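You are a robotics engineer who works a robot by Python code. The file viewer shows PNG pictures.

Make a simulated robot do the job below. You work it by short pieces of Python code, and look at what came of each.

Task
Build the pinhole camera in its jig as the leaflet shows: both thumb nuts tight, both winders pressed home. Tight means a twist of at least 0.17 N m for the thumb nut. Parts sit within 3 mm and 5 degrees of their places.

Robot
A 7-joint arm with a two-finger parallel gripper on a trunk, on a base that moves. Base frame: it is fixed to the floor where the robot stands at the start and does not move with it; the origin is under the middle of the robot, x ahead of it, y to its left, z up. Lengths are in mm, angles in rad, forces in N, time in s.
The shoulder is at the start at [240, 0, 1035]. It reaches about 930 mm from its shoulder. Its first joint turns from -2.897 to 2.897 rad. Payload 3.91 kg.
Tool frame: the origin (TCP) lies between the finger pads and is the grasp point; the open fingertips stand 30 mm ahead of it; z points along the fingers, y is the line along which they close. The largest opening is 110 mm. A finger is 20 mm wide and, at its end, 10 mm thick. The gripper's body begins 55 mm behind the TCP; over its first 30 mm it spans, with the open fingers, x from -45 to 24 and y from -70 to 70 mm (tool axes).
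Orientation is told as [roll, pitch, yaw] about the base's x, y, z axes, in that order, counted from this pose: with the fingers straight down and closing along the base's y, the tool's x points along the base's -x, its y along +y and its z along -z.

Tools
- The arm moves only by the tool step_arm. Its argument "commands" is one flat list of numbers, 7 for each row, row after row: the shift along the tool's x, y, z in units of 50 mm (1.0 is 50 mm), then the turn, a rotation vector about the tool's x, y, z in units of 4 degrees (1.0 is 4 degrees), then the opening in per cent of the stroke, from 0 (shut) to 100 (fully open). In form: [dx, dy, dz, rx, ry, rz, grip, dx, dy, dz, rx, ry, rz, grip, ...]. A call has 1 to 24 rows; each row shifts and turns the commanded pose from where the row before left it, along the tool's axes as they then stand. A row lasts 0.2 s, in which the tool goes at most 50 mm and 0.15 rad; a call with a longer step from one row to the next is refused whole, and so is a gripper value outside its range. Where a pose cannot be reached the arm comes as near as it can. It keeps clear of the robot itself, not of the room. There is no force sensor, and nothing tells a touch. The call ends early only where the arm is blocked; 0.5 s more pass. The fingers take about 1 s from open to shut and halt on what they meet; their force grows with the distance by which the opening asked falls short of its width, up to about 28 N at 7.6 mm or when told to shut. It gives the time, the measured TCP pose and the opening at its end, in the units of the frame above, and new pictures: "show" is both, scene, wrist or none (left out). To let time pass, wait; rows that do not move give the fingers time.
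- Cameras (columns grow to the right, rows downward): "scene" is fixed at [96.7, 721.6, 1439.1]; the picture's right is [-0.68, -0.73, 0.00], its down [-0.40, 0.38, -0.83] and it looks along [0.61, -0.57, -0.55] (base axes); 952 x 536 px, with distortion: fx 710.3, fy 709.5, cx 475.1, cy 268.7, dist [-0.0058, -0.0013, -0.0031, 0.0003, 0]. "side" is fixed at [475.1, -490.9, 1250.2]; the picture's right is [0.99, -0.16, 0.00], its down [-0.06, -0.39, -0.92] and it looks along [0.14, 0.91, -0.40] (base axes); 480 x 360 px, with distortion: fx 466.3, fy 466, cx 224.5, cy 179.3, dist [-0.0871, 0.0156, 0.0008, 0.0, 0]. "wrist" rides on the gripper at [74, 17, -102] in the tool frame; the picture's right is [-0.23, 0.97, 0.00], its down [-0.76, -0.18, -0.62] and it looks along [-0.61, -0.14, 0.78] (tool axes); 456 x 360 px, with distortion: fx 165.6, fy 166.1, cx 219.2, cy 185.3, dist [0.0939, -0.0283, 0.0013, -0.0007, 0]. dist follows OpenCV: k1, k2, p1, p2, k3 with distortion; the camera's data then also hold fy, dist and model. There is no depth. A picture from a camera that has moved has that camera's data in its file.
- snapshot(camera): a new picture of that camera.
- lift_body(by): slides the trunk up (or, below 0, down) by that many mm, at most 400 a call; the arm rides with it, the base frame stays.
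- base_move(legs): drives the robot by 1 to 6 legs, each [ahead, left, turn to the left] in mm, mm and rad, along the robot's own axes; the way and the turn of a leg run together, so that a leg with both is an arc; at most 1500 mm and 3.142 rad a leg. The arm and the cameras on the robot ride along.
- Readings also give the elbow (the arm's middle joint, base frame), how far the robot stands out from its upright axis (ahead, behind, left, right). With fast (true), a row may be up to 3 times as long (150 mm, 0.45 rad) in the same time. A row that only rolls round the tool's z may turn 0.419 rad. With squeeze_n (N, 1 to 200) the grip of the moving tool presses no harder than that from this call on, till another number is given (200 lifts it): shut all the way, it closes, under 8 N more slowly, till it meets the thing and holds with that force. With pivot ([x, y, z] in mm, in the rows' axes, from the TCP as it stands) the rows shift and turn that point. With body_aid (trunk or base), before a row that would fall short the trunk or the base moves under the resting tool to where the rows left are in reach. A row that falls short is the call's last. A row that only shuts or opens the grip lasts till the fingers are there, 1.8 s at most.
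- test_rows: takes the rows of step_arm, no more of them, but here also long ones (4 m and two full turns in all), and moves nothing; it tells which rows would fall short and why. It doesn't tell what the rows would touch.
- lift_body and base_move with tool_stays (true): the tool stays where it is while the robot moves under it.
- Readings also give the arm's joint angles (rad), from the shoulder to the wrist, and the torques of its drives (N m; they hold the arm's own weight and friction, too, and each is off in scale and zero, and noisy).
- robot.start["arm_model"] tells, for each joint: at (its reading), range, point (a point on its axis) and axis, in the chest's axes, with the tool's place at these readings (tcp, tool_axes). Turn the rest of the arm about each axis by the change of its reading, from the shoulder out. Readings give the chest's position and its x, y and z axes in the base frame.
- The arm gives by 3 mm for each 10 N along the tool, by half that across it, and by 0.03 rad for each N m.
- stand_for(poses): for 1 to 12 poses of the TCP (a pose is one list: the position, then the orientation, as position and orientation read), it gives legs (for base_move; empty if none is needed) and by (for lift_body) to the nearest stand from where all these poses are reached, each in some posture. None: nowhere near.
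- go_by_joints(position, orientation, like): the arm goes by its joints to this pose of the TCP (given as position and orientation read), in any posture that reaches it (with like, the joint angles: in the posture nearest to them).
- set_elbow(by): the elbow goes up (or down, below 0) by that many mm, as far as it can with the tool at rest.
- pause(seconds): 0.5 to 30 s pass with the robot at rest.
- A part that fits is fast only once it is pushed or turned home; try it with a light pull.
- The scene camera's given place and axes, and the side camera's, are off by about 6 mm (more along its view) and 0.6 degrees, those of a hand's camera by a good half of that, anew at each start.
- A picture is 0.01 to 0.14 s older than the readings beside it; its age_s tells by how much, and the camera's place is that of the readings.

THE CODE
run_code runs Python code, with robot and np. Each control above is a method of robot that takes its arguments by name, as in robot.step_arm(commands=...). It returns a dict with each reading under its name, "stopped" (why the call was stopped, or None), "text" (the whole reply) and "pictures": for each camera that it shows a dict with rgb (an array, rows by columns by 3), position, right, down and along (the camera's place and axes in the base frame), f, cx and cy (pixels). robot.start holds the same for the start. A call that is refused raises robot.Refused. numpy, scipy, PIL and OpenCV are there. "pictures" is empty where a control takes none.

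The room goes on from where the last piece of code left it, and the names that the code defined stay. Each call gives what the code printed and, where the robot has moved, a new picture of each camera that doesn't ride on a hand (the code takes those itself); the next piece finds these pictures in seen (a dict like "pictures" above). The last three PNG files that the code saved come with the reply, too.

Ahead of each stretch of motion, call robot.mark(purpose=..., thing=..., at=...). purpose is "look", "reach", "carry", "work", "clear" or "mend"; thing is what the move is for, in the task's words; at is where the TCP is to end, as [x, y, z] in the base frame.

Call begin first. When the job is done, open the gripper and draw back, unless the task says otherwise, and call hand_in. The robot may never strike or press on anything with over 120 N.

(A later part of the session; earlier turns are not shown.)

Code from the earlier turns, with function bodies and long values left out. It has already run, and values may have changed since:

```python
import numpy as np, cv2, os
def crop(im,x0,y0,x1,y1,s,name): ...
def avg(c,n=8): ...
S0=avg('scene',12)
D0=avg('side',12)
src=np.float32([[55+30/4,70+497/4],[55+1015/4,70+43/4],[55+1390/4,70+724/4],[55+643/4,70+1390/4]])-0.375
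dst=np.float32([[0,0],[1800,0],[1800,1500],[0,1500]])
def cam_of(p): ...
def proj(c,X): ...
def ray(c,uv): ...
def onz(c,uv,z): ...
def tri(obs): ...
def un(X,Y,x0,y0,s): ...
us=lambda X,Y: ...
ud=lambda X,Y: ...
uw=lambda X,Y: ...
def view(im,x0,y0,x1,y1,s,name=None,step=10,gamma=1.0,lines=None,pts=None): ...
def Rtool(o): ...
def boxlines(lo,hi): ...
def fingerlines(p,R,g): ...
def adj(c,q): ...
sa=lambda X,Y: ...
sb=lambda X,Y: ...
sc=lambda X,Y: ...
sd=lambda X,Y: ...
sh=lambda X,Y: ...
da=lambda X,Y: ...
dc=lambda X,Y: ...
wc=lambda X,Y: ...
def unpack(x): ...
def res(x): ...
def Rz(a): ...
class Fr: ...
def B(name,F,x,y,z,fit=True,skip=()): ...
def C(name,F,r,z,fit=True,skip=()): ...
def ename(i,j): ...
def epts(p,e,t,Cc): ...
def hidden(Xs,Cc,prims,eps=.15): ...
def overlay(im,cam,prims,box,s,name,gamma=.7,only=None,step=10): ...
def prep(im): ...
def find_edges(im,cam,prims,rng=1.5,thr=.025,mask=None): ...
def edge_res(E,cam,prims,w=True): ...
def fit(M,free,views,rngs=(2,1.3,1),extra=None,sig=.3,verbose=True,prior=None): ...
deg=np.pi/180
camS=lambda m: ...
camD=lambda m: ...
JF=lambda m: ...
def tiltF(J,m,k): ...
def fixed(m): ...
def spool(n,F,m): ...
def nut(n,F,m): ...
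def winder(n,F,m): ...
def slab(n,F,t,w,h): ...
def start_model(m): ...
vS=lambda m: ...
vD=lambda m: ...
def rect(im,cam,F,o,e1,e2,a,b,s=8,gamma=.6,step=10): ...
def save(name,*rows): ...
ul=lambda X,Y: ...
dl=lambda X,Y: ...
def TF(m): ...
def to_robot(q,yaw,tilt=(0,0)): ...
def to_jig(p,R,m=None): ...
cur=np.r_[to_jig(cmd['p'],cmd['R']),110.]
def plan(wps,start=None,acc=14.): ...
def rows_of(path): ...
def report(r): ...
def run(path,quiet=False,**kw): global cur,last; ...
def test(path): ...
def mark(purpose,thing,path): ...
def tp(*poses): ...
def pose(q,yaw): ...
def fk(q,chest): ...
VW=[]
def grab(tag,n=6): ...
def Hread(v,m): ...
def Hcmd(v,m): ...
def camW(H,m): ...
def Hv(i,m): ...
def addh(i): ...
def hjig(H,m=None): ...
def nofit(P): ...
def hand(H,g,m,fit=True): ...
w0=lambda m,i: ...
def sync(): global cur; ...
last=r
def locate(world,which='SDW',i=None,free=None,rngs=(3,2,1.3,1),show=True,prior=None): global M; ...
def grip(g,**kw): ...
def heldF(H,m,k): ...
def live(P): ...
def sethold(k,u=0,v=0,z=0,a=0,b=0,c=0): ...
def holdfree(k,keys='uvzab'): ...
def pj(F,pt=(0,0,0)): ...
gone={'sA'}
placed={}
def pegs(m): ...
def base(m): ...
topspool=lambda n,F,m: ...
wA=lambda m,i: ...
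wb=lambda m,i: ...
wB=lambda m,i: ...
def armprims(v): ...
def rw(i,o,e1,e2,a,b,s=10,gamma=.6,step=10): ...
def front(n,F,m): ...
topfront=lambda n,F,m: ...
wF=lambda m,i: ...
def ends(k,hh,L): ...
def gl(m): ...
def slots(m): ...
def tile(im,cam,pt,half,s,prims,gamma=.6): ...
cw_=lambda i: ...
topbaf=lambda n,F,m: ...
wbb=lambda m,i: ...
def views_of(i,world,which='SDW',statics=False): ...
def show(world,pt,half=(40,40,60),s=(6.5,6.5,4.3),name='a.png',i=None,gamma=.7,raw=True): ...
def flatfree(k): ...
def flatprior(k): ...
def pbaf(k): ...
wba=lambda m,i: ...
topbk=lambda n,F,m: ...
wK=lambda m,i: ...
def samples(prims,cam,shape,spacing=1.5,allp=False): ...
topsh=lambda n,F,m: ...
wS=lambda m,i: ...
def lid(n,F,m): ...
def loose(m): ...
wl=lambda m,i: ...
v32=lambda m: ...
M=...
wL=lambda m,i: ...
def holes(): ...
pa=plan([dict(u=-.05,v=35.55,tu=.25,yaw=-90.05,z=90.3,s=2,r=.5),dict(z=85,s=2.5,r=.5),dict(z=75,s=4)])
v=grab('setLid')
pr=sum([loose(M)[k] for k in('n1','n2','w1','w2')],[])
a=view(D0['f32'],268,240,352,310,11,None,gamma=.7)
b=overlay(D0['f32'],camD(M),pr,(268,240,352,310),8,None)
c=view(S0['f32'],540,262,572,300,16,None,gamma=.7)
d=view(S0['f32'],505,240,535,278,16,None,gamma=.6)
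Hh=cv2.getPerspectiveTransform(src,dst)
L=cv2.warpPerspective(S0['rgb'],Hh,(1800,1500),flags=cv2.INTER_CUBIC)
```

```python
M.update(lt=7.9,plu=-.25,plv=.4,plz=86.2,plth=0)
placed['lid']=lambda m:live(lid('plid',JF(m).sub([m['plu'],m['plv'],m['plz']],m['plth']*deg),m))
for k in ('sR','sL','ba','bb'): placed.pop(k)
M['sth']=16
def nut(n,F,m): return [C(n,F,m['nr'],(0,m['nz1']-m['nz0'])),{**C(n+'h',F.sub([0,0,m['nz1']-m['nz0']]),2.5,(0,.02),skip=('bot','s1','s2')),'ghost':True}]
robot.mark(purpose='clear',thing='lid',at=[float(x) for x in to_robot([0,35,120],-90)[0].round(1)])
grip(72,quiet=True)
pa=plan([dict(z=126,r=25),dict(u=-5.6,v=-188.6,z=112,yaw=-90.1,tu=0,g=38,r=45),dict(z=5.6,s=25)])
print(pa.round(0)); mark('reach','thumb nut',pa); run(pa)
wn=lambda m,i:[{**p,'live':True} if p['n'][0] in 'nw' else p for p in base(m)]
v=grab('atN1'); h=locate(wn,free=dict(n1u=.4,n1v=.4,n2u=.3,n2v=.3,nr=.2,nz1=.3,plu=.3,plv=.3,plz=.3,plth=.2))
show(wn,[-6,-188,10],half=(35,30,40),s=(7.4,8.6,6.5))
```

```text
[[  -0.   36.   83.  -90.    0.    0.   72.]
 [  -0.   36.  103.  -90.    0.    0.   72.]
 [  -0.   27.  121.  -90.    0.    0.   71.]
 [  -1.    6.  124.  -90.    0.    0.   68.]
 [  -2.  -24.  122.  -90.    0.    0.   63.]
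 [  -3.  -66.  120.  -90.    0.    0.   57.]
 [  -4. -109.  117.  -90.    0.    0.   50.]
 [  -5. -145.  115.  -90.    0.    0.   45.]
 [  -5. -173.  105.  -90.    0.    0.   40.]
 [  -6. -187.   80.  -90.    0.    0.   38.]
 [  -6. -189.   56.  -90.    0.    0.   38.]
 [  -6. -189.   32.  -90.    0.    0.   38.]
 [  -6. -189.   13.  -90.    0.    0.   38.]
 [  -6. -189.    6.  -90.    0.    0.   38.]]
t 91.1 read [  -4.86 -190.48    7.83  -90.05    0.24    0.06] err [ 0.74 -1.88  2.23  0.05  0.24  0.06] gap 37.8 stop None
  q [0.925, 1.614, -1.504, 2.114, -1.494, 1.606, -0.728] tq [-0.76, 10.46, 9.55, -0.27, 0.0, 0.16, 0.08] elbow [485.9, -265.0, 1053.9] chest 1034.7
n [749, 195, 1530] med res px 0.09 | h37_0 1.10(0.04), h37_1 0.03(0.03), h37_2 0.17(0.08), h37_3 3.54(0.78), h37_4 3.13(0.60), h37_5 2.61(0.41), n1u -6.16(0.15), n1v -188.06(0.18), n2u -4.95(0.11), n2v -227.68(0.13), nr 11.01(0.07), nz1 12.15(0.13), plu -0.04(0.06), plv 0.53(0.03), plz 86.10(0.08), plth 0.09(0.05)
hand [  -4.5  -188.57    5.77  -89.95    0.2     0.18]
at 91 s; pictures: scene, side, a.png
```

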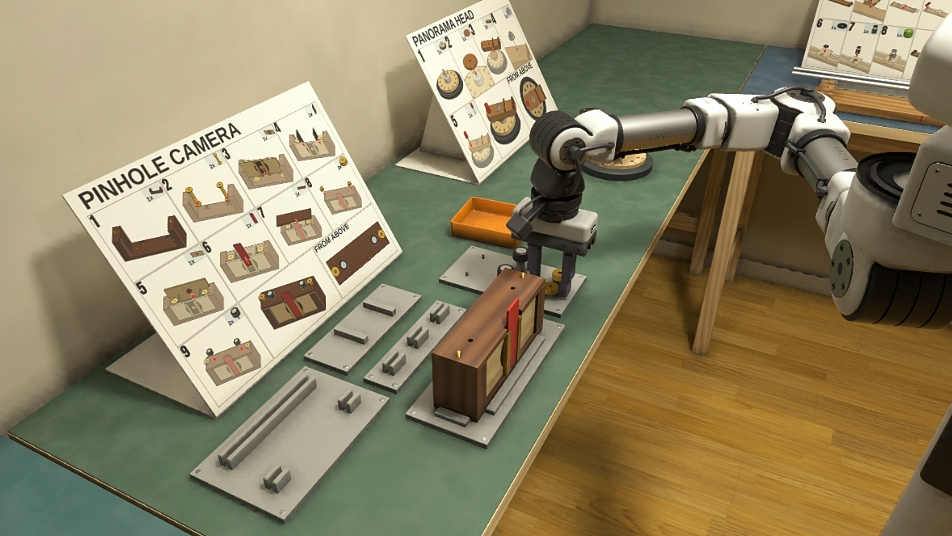

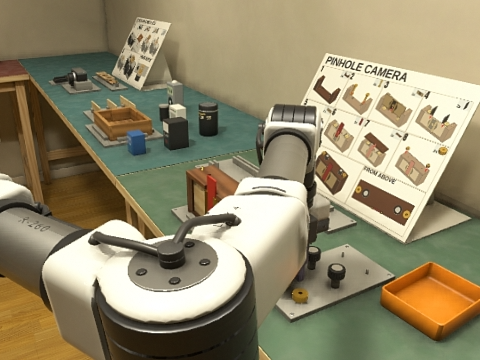

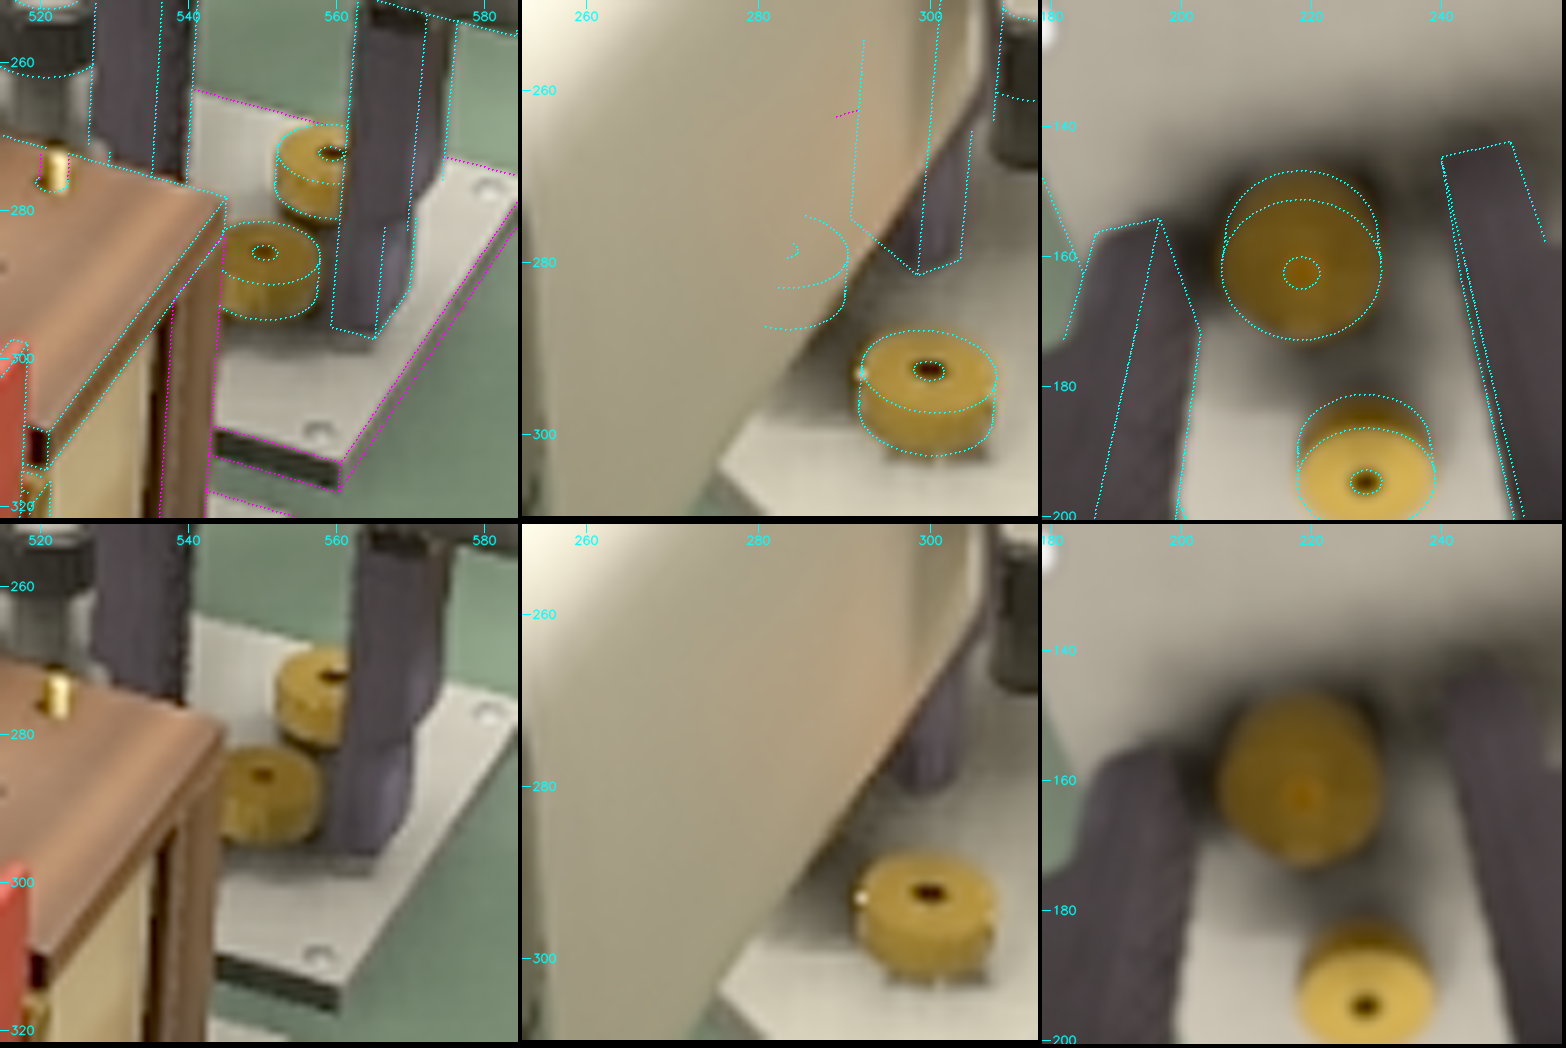

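```python
x=cur.copy(); x[:3]+=[-1.6,.5,-.5]; x[6]=30
run(np.array([x]),quiet=True,squeeze_n=20); grip(0,quiet=True); print(last['finger_gap'])
pa=plan([dict(z=22,s=14,r=4),dict(z=128,yaw=-70,r=45),dict(u=.6,v=89.2,z=125,yaw=58,r=16),dict(z=104,s=12)])
print(len(pa)); test(pa); print(pa.round(0))
```

```text
20.8
25
25 rows ['every row is in reach']
[[  -7. -188.   14.  -90.    0.    0.    0.]
 [  -7. -188.   30.  -89.    0.    0.    0.]
 [  -7. -188.   58.  -83.    0.    0.    0.]
 [  -7. -188.   90.  -77.    0.    0.    0.]
 [  -7. -186.  112.  -72.    0.    0.    0.]
 [  -7. -180.  124.  -67.    0.    0.    0.]
 [  -7. -170.  128.  -61.    0.    0.    0.]
 [  -6. -155.  128.  -55.    0.    0.    0.]
 [  -6. -138.  127.  -47.    0.    0.    0.]
 [  -5. -121.  127.  -39.    0.    0.    0.]
 [  -5. -104.  127.  -31.    0.    0.    0.]
 [  -4.  -87.  127.  -23.    0.    0.    0.]
 [  -4.  -69.  127.  -15.    0.    0.    0.]
 [  -3.  -52.  127.   -7.    0.    0.    0.]
 [  -3.  -35.  126.    1.    0.    0.    0.]
 [  -2.  -18.  126.    8.    0.    0.    0.]
 [  -2.   -1.  126.   16.    0.    0.    0.]
 [  -1.   16.  126.   24.    0.    0.    0.]
 [  -1.   33.  126.   32.    0.    0.    0.]
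 [  -1.   50.  125.   40.    0.    0.    0.]
 [  -0.   67.  125.   48.    0.    0.    0.]
 [   0.   79.  125.   53.    0.    0.    0.]
 [   1.   86.  124.   57.    0.    0.    0.]
 [   1.   89.  112.   58.    0.    0.    0.]
 [   1.   89.  104.   58.    0.    0.    0.]]
at 94 s; pictures: scene, side
```

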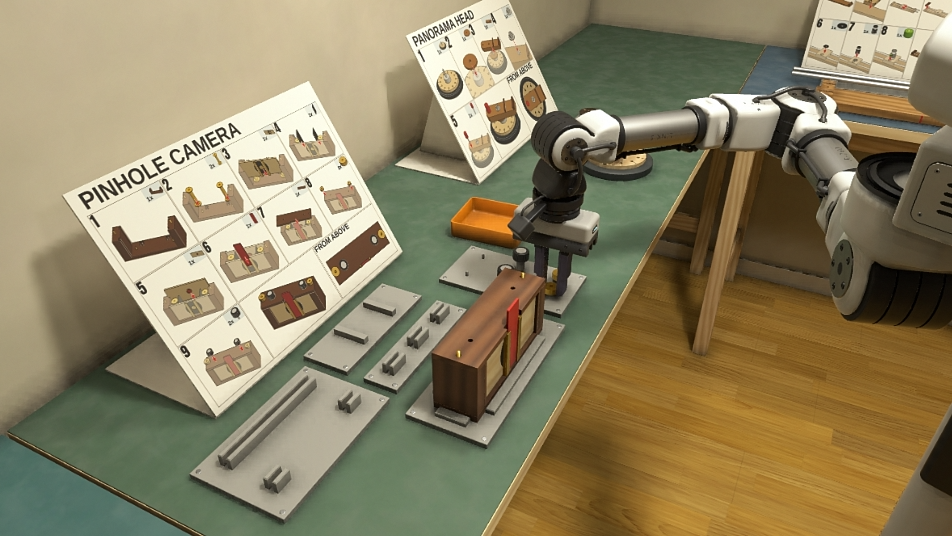

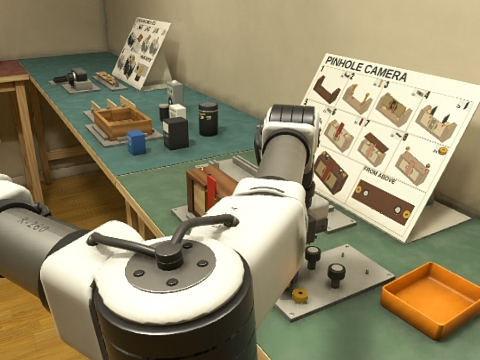

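```python
pa=plan([dict(z=22,s=14,r=4),dict(z=128,yaw=-58,r=45),dict(u=.6,v=89.2,z=125,yaw=58,r=16),dict(z=104,s=12)])
print(len(pa)); mark('carry','thumb nut',pa); run(pa)
gone.add('n1'); sethold('n1',0,0,7)
topnut=lambda n,F,m:nut(n,F.sub([0,0,-(m['nz1']-m['nz0'])]),m)
wN=lambda m,i:base(m)+live(topnut('n1',heldF(Hv(i,m),m,'n1'),m))
v=grab('hovStudL'); h=locate(wN,free={'n1_u':.3,'n1_v':1,'n1_z':1,'n1_a':2,'n1_b':.5})
F=heldF(Hv(len(VW)-1,M),M,'n1'); print(pj(F))
show(wN,[0,90,100],half=(28,25,35),s=(9.2,10,7.4))
```

```text
25
t 99.5 read [  2.5   88.77 104.29  57.66  -0.03  -0.23] err [ 1.9  -0.43  0.29 -0.34 -0.03 -0.23] gap 20.8 stop None
  q [0.201, 1.759, -1.358, 1.923, -1.321, 1.702, -2.74] tq [-1.28, 10.65, 9.04, -2.36, 0.01, 0.27, 0.0] elbow [590.4, -37.5, 1104.9] chest 1035.1
n [583, 232, 1704] med res px 0.11 | h38_0 0.46(0.05), h38_1 0.15(0.08), h38_2 0.13(0.12), h38_3 -3.72(0.60), h38_4 -2.58(0.45), h38_5 -2.43(0.52), n1_u 0.05(0.13), n1_v 0.16(0.15), n1_z 6.05(0.25), n1_a -1.30(1.27), n1_b -0.03(0.48)
hand [  1.06  89.35 104.13  57.86  -0.21  -0.15]
[  0.92  89.26 110.19  -0.71  -1.47 147.86]
at 99 s; pictures: scene, side, a.png
```

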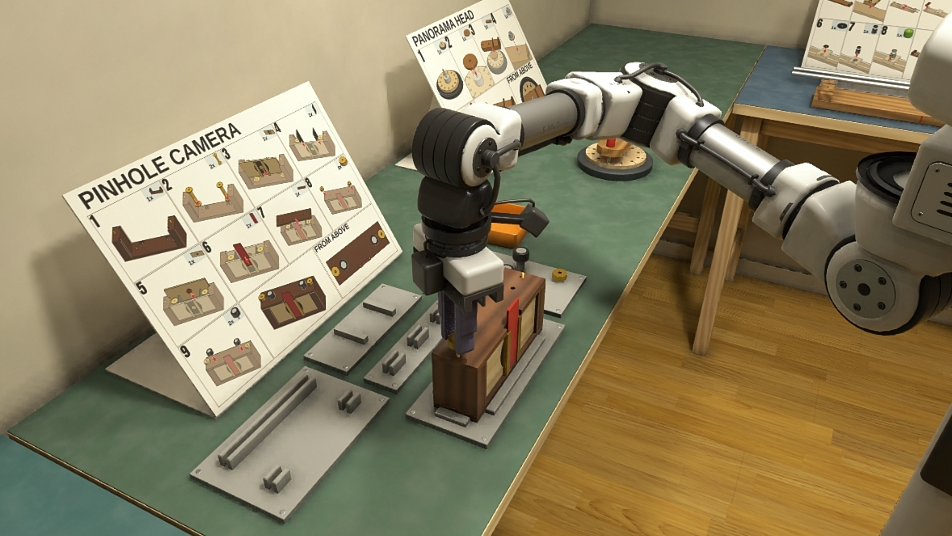

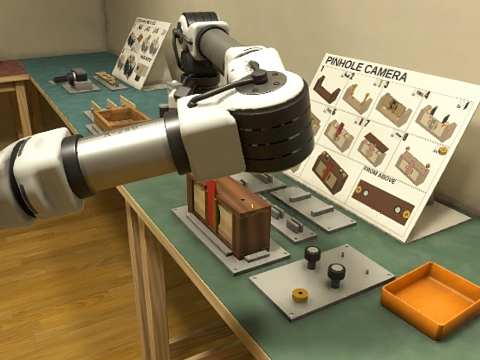

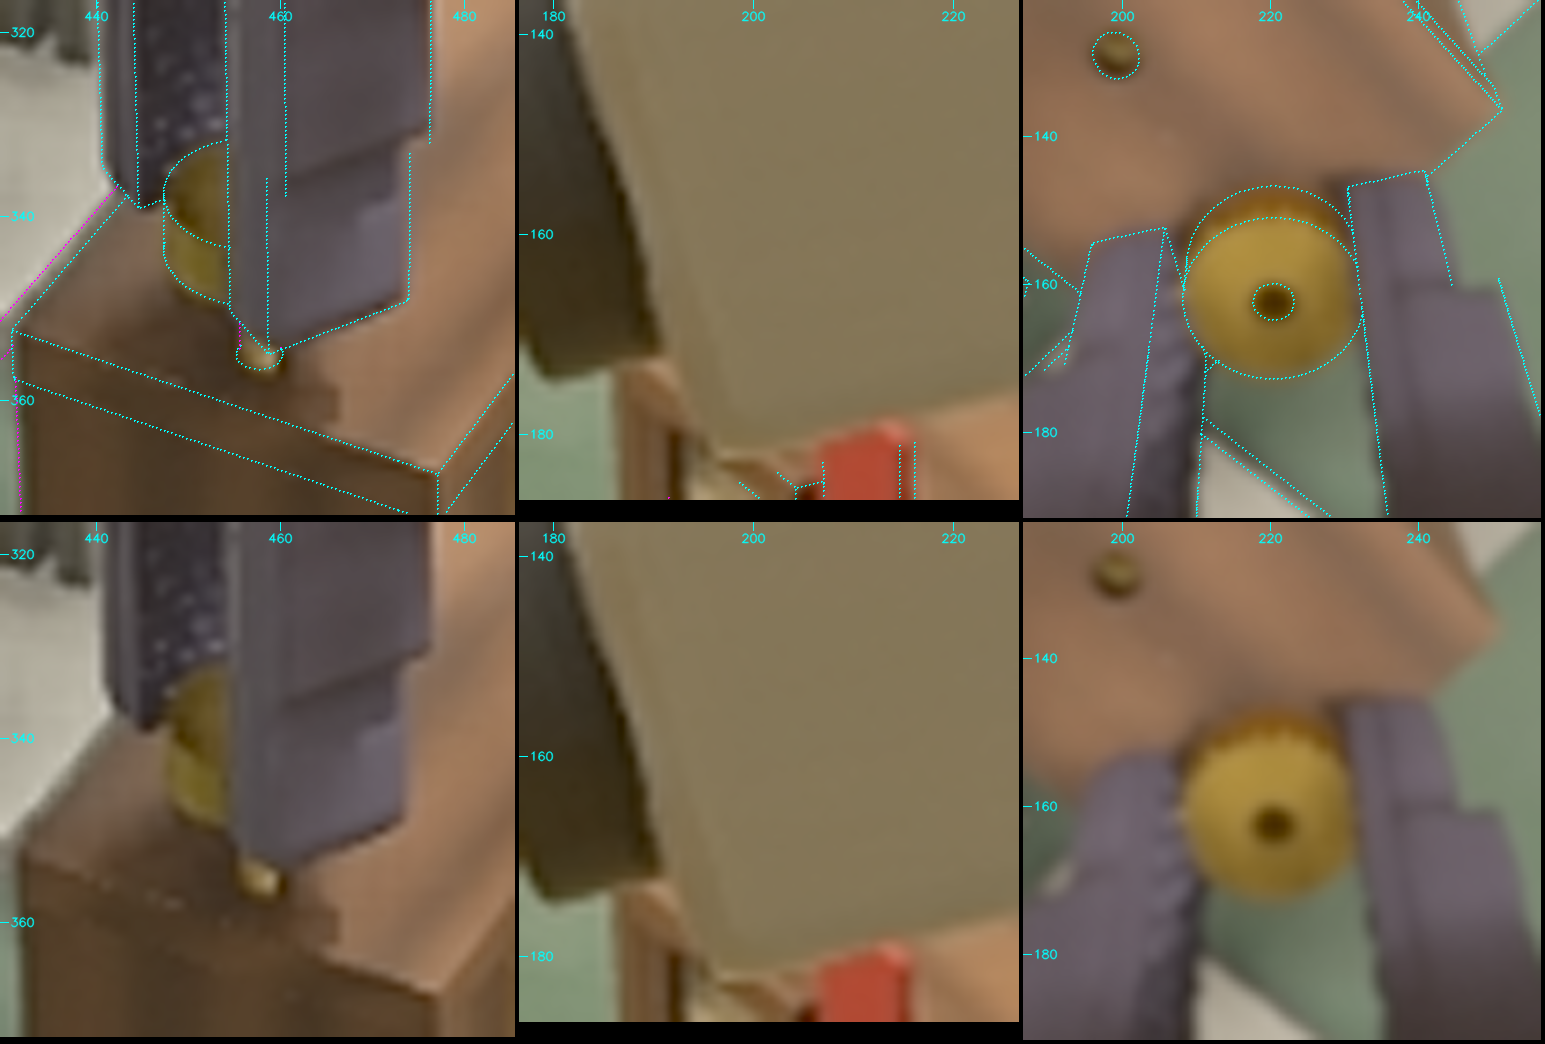

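```python
pa=plan([dict(u=-.2,v=89.9,z=102,s=2.5,r=1),dict(z=97,s=2.5)])
mark('carry','thumb nut',pa); run(pa)
def nutcheck(tag,k='n1',n=4):
    v=grab(tag,n); w=lambda m,i:base(m)+live(topnut(k,heldF(Hv(i,m),m,k),m))
    h=locate(w,which='SW',free={k+'_u':.3,k+'_v':.7,k+'_z':1},rngs=(3,2,1.3,1))
    F=heldF(Hv(len(VW)-1,M),M,k); print('nut top',pj(F)[:3]); return h,pj(F)[:3]
M['n1_a']=0;M['n1_b']=0
nutcheck('onStudL'); print(last['text'].split('\n')[7])
show(wN,[0,90,100],half=(28,25,35),s=(9.2,10,7.4),raw=False)
```

```text
t 100.3 read [-0.71 89.3  97.69 57.77 -0.03 -0.23] err [-0.51 -0.6   0.69 -0.23 -0.03 -0.23] gap 20.8 stop None
  q [0.201, 1.752, -1.368, 1.932, -1.33, 1.693, -2.735] tq [-0.56, 10.41, 9.0, -2.21, -0.08, 0.22, -0.02] elbow [593.9, -36.3, 1108.3] chest 1035.1
n [579, 1620] med res px 0.11 | h39_0 -0.10(0.05), h39_1 0.38(0.07), h39_2 0.52(0.11), h39_3 -4.25(0.57), h39_4 -1.53(0.45), h39_5 -3.22(0.50), n1_u 0.07(0.13), n1_v 0.27(0.14), n1_z 6.04(0.24)
hand [-0.3  90.28 97.52 57.82 -0.24 -0.09]
nut top [ -0.51  90.11 103.57]
joints allow a turn about the tool's z of: [5.76, -0.175]
at 100 s; pictures: scene, side, a.png
```

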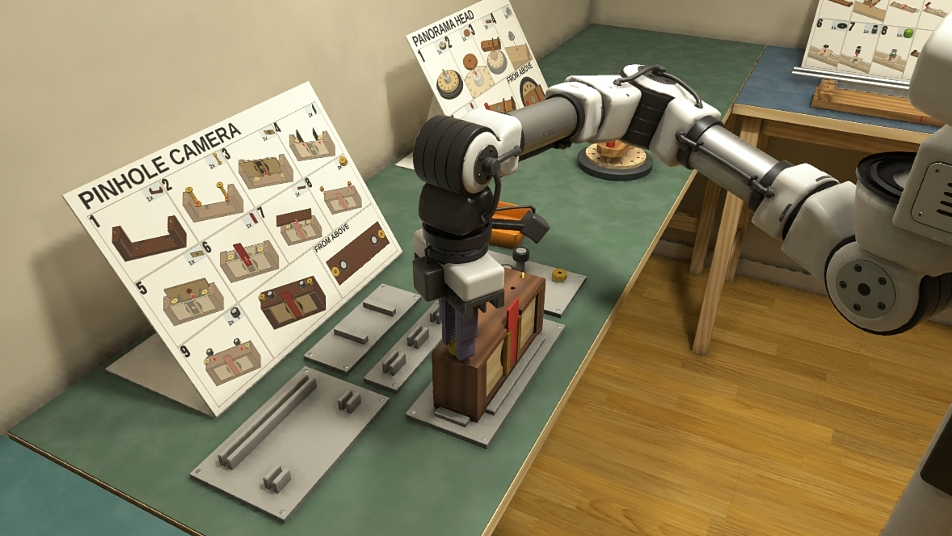

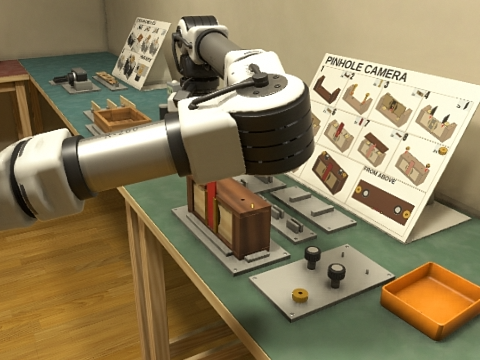

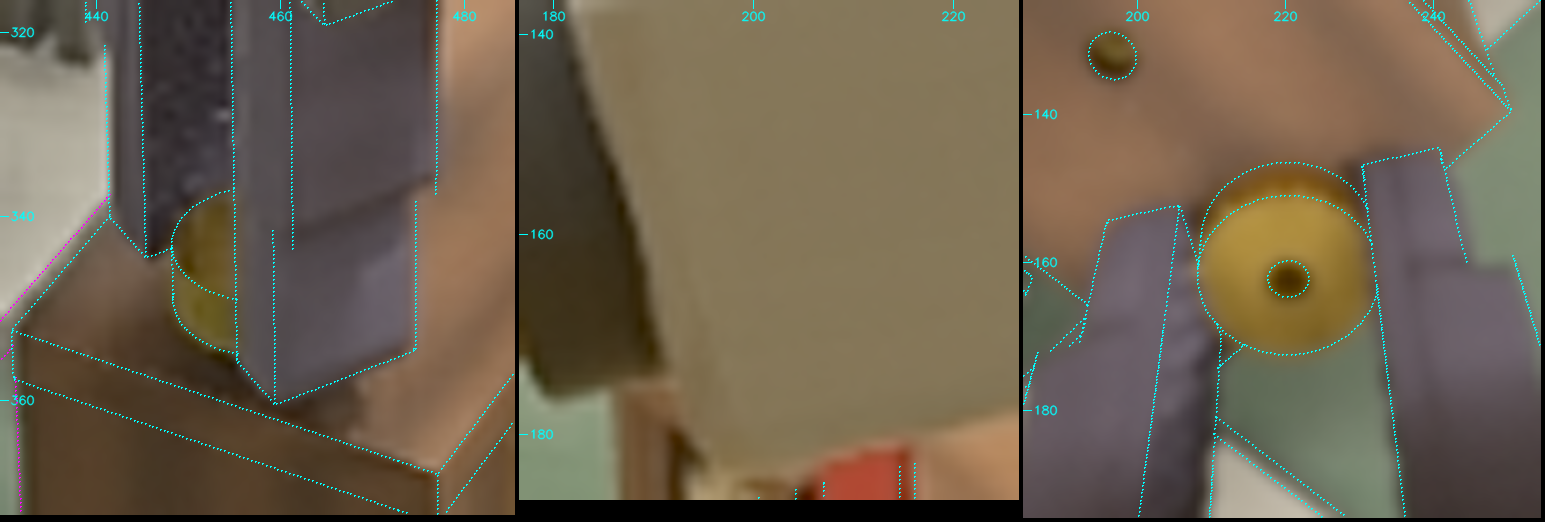

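```python
pa=plan([dict(u=0,v=89.75,z=95,s=2)])
mark('work','thumb nut',pa); run(pa); nutcheck('pressL')
```

```text
t 100.9 read [ 0.54 89.81 94.89 57.66 -0.03 -0.23] err [ 0.54  0.06 -0.11 -0.34 -0.03 -0.23] gap 20.8 stop None
  q [0.202, 1.751, -1.372, 1.936, -1.333, 1.691, -2.733] tq [-0.23, 10.27, 8.62, -1.76, -0.15, 0.02, 0.08] elbow [591.6, -38.1, 1107.4] chest 1035.1
n [577, 1627] med res px 0.11 | h40_0 -0.09(0.05), h40_1 0.26(0.07), h40_2 0.56(0.12), h40_3 -3.13(0.62), h40_4 -0.07(0.45), h40_5 -2.60(0.49), n1_u 0.08(0.13), n1_v 0.17(0.14), n1_z 5.70(0.25)
hand [-0.09 90.01 95.56 57.85 -0.18 -0.  ]
nut top [ -0.25  89.92 101.27]
at 101 s; pictures: scene, side
```

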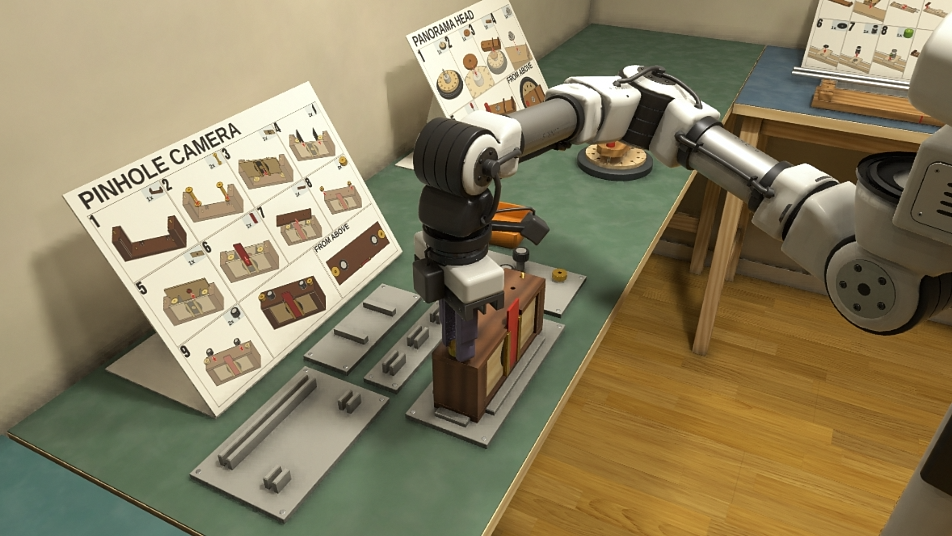

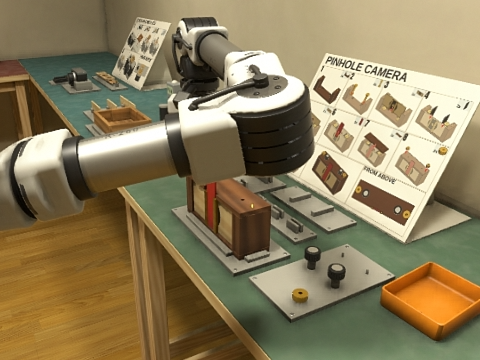

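```python
pa=plan([dict(z=92.5,s=2)])
mark('work','thumb nut',pa); run(pa); nutcheck('pressL2')
```

```text
t 101.5 read [ 0.45 89.84 94.79 57.66 -0.03 -0.23] err [ 0.45  0.09  2.29 -0.34 -0.03 -0.23] gap 20.8 stop None
  q [0.202, 1.749, -1.374, 1.936, -1.335, 1.689, -2.733] tq [-0.78, 8.99, 5.67, -0.7, -0.04, 0.0, 0.09] elbow [591.6, -38.1, 1107.4] chest 1035.1
n [574, 1634] med res px 0.11 | h41_0 -0.06(0.05), h41_1 0.25(0.08), h41_2 2.99(0.12), h41_3 -2.74(0.63), h41_4 -0.92(0.45), h41_5 -2.89(0.49), n1_u 0.10(0.13), n1_v 0.17(0.14), n1_z 5.71(0.25)
hand [-0.06 90.   95.49 57.83 -0.16 -0.05]
nut top [ -0.24  89.92 101.2 ]
at 102 s; pictures: scene, side
```

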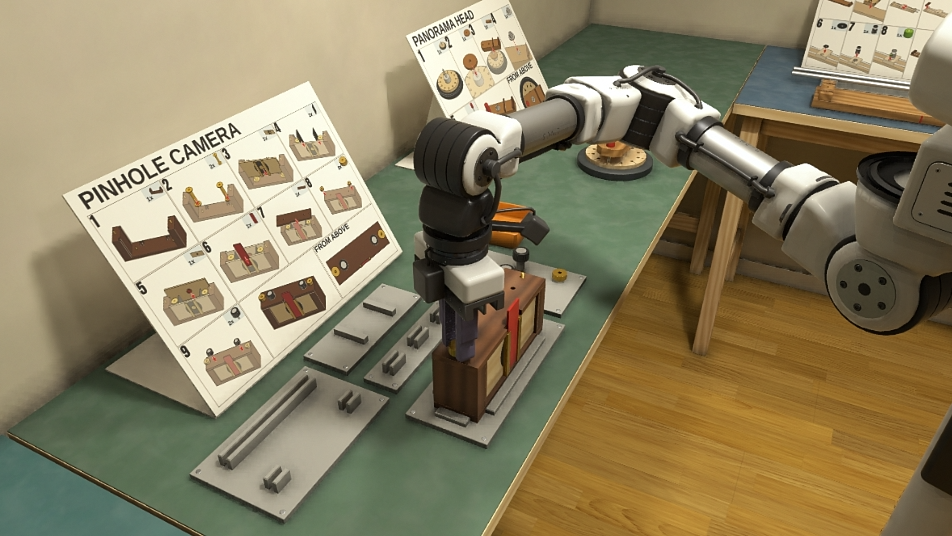

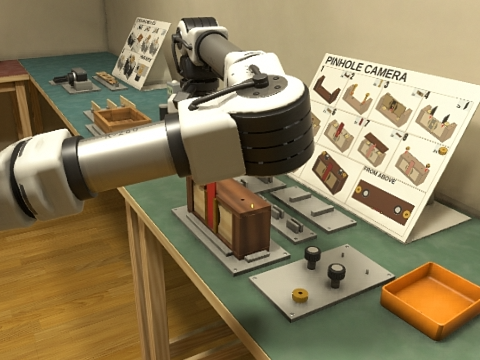

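```python
_rows_of=rows_of
def rows_of(path):
    rows,p,R=_rows_of(path); return np.round(rows,7)+0.,p,R
def spin(dyaw,rate=18,g=None,endrate=None):
    n=max(1,int(np.ceil(abs(dyaw)/rate))+1); w=np.ones(n)
    if n>2: w[0]=.5; w[-1]=.5
    t=np.cumsum(w)/w.sum(); P=np.tile(cur,(n,1)); P[:,3]+=t*dyaw
    if g is not None: P[:,6]=g
    return P
pa=spin(-165); mark('work','thumb nut',pa); run(pa); nutcheck('turnL1')
```

```text
t 104.1 read [   0.54   88.32   94.49 -107.35   -0.15   -0.01] err [ 0.54 -1.43  1.99 -0.35 -0.15 -0.01] gap 19.8 stop None
  q [0.223, 1.883, -1.463, 1.934, -1.241, 1.56, 0.106] tq [-1.16, 9.55, 8.82, -2.86, -0.04, -0.08, 0.03] elbow [581.6, -43.4, 1147.7] chest 1034.1
n [649, 1318] med res px 0.11 | h42_0 -0.21(0.05), h42_1 0.05(0.08), h42_2 0.90(0.12), h42_3 -0.09(0.60), h42_4 0.74(0.50), h42_5 -3.88(0.48), n1_u 0.15(0.13), n1_v 0.71(0.18), n1_z 7.33(0.28)
hand [  -0.21   89.8    93.4  -107.22   -0.      0.04]
nut top [  0.15  90.44 100.73]
at 104 s; pictures: scene, side
```

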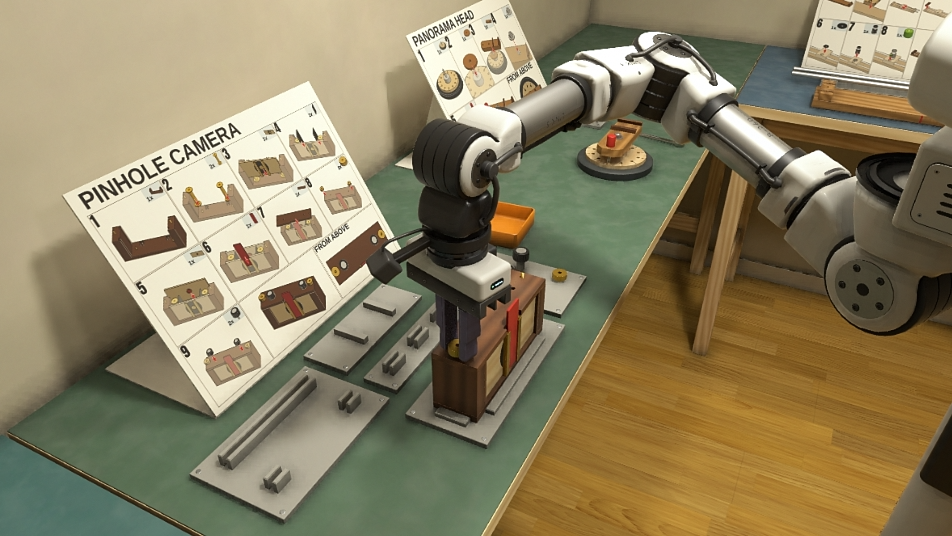

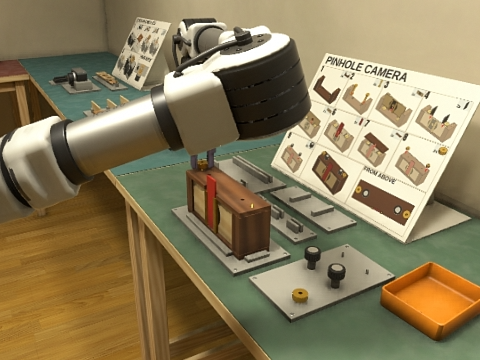

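```python
v=grab('turnL1b',8); v['maskD']=lambda q:q[:,1]>152
h=locate(wN,free={'n1_u':.3,'n1_v':1,'n1_z':1,'n1_a':2,'n1_b':1},rngs=(2,1.3,1))
F=heldF(Hv(len(VW)-1,M),M,'n1'); print(pj(F))
show(wN,[0,90,97],half=(22,18,28),s=(11.8,14,9.2))
```

```text
n [651, 368, 1317] med res px 0.12 | h43_0 -0.21(0.04), h43_1 0.05(0.07), h43_2 0.87(0.12), h43_3 -0.22(0.59), h43_4 0.71(0.49), h43_5 -3.85(0.47), n1_u 0.16(0.13), n1_v 0.82(0.15), n1_z 7.53(0.22), n1_a 0.02(0.95), n1_b -0.05(0.85)
hand [  -0.21   89.8    93.37 -107.22   -0.01    0.04]
[  0.19  90.54 100.9   -0.    -0.02 -17.22]
at 104 s; pictures: a.png
```

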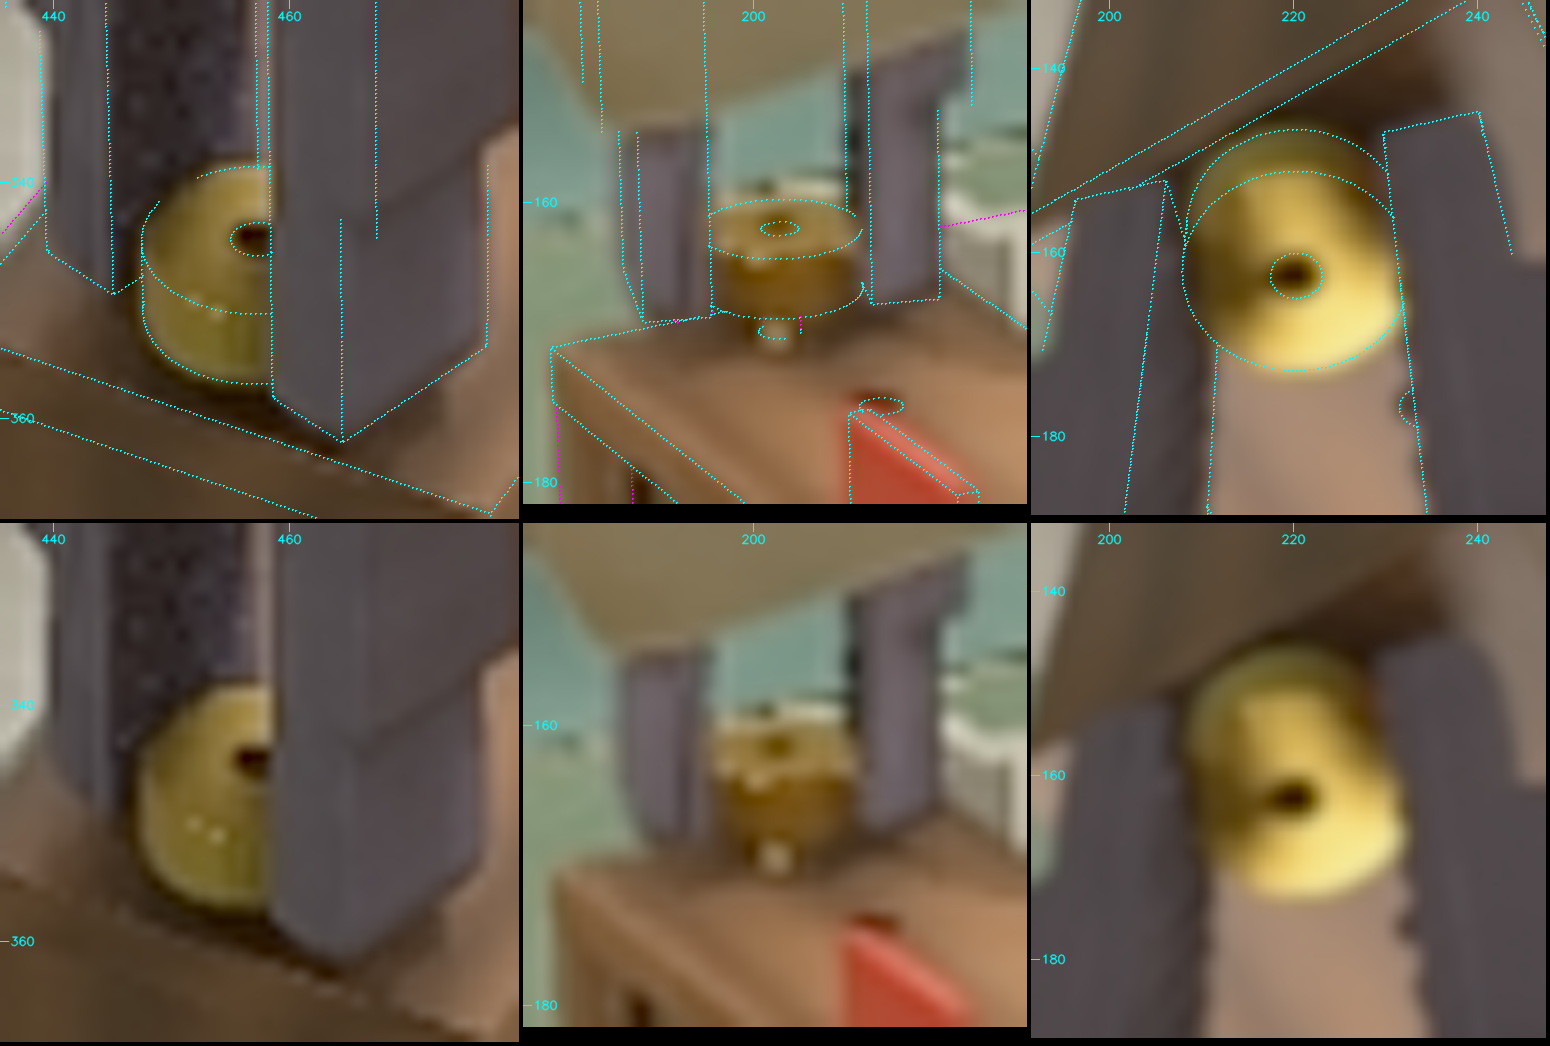

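```python
pa=spin(-158); mark('work','thumb nut',pa); run(pa); nutcheck('turnL2')
show(wN,[0,90,97],half=(22,18,28),s=(11.8,14,9.2))
```

```text
t 106.5 read [ 1.51 89.62 94.29 94.56  0.08 -0.23] err [ 1.51 -0.13  1.79 -0.44  0.08 -0.23] gap 19.8 stop None
  q [0.23, 1.972, -1.52, 1.932, -1.18, 1.477, 2.836] tq [-0.74, 9.57, 7.6, -3.28, 0.18, 0.11, 0.12] elbow [568.4, -38.7, 1174.4] chest 1033.7
n [637, 1683] med res px 0.11 | h44_0 0.33(0.04), h44_1 1.13(0.06), h44_2 0.42(0.10), h44_3 -0.49(0.83), h44_4 -5.07(0.45), h44_5 -4.60(0.52), n1_u 0.10(0.11), n1_v 0.95(0.12), n1_z 7.75(0.16)
hand [ 0.33 90.88 92.92 94.74 -0.03 -0.29]
nut top [  0.28  89.92 100.67]
at 107 s; pictures: scene, side, a.png
```

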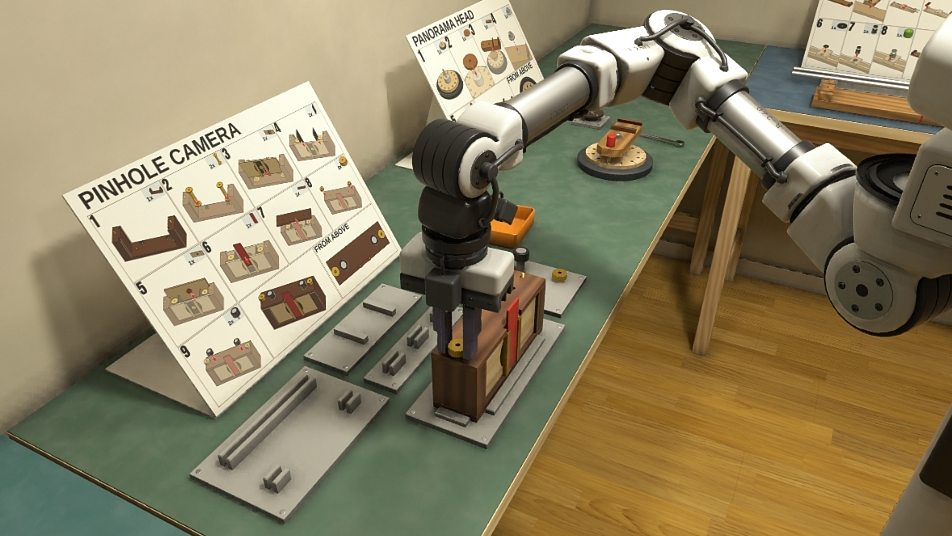

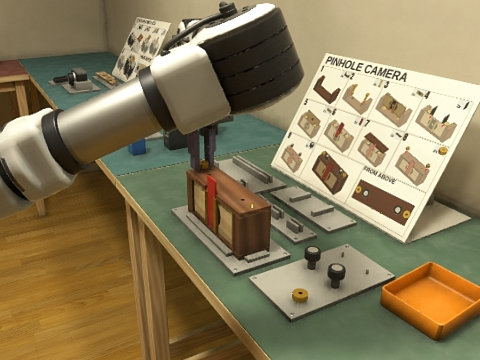

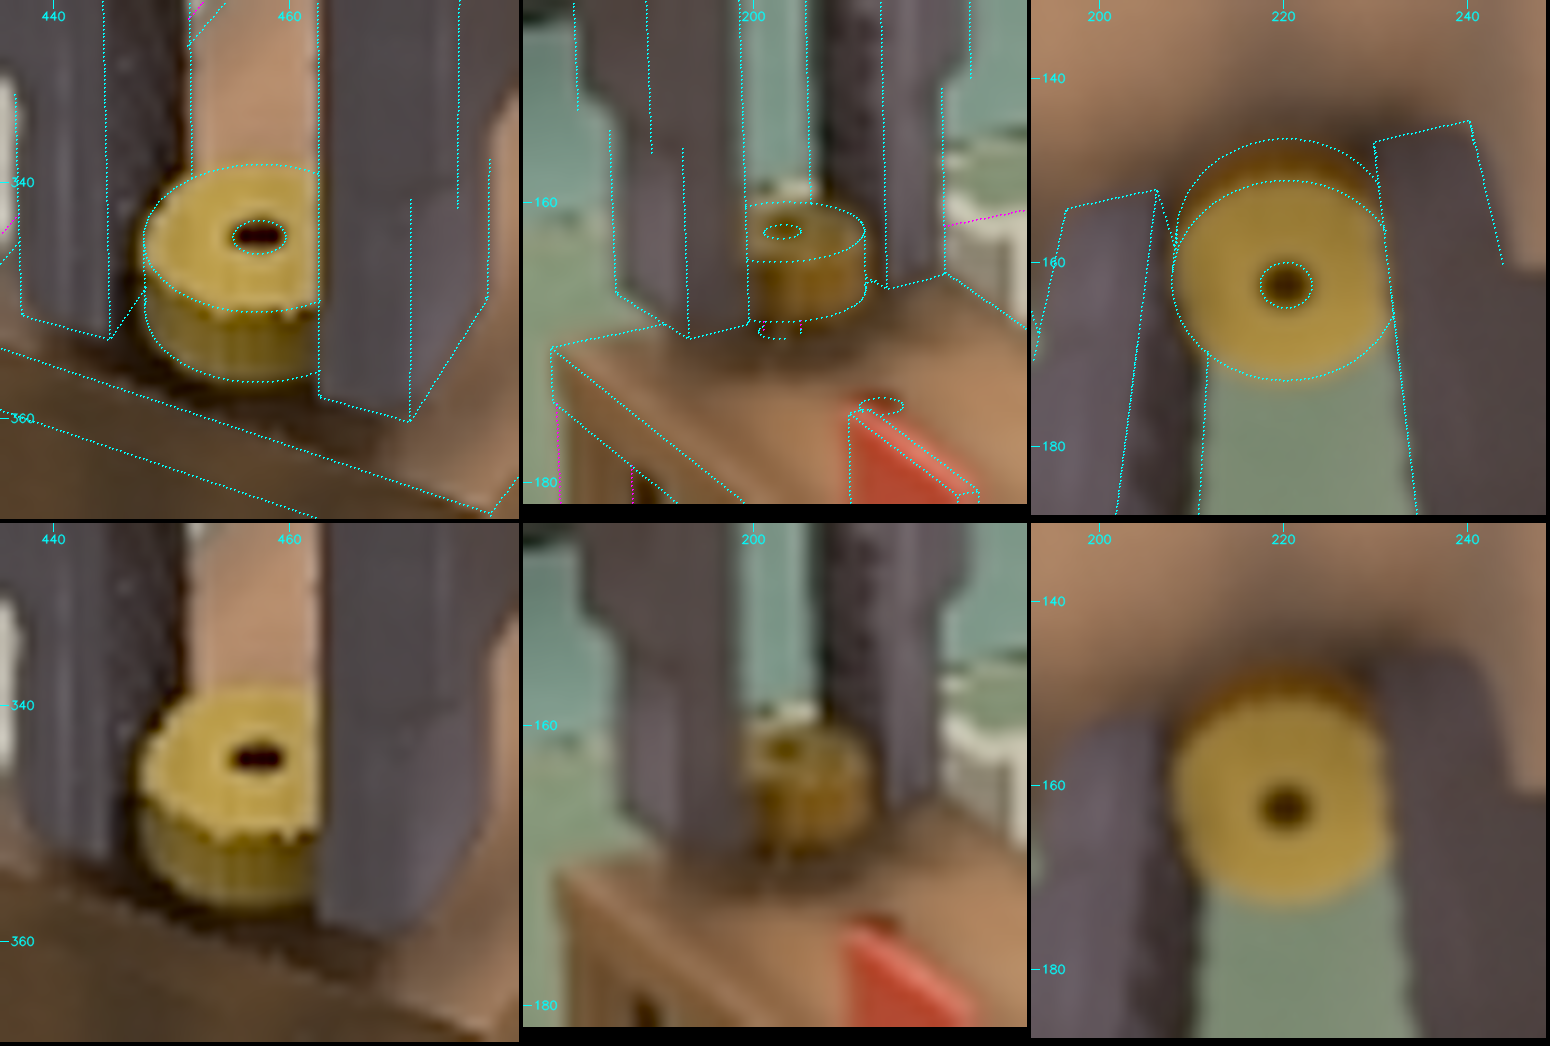

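```python
M.update(NLu=0,NLv=90,NLz=100.6,NRu=0,NRv=-90,NRz=101)
def pnut(k): return lambda m:live(topnut(k,JF(m).sub([m[k+'u'],m[k+'v'],m[k+'z']]),m))
placed['NL']=pnut('NL')
def nutz(i,k,which='SDW',xy=.15):
    global M
    h=locate(wb,which=which,i=i,free={k+'u':xy,k+'v':xy,k+'z':2},rngs=(2,1.3,1),prior={k+'u':0,k+'v':90 if k=='NL' else -90}); return M[k+'z']
x=cur.copy(); x[6]=30; P=np.vstack([x,spin(322,rate=23,g=30)])
mark('work','thumb nut',P); run(P)
v=grab('freeL1'); nutz(len(VW)-1,'NL')
for i in (41,43,44): print(VW[i]['tag']); nutz(i,'NL')
show(wb,[0,90,97],half=(22,18,28),s=(11.8,14,9.2))
```

```text
t 110.7 read [ 0.85 88.33 93.29 57.03  0.14  0.13] err [ 0.85 -1.42  0.79  0.03  0.14  0.13] gap 29.8 stop None
  q [0.194, 1.691, -1.344, 1.936, -1.374, 1.737, -2.714] tq [-0.05, 10.48, 9.37, -1.21, 0.06, 0.26, 0.08] elbow [598.0, -34.3, 1087.3] chest 1036.7
n [565, 167, 1709] med res px 0.12 | h45_0 0.18(0.04), h45_1 0.40(0.07), h45_2 -0.14(0.10), h45_3 -2.76(0.54), h45_4 0.02(0.45), h45_5 0.69(0.48), NLu 0.16(0.10), NLv 90.06(0.10), NLz 101.11(0.21)
hand [ 0.18 90.15 92.36 57.04 -0.16  0.  ]
pressL2
n [575, 222, 1632] med res px 0.11 | h41_0 -0.04(0.04), h41_1 0.21(0.07), h41_2 3.12(0.12), h41_3 -2.10(0.61), h41_4 -0.72(0.45), h41_5 -3.07(0.49), NLu -0.06(0.11), NLv 89.97(0.11), NLz 101.14(0.24)
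hand [-0.04 89.96 95.62 57.82 -0.12 -0.04]
turnL1b
n [646, 370, 1311] med res px 0.12 | h43_0 -0.21(0.04), h43_1 0.02(0.07), h43_2 0.89(0.12), h43_3 -0.13(0.59), h43_4 0.79(0.49), h43_5 -3.77(0.47), NLu 0.11(0.10), NLv 90.15(0.11), NLz 100.55(0.18)
hand [  -0.21   89.77   93.39 -107.22   -0.01    0.05]
turnL2
n [638, 432, 1691] med res px 0.11 | h44_0 0.33(0.04), h44_1 1.12(0.06), h44_2 0.43(0.10), h44_3 -0.53(0.80), h44_4 -5.06(0.44), h44_5 -4.64(0.52), NLu 0.13(0.09), NLv 89.96(0.09), NLz 100.74(0.14)
hand [ 0.33 90.87 92.93 94.73 -0.03 -0.29]
at 111 s; pictures: scene, side, a.png
```

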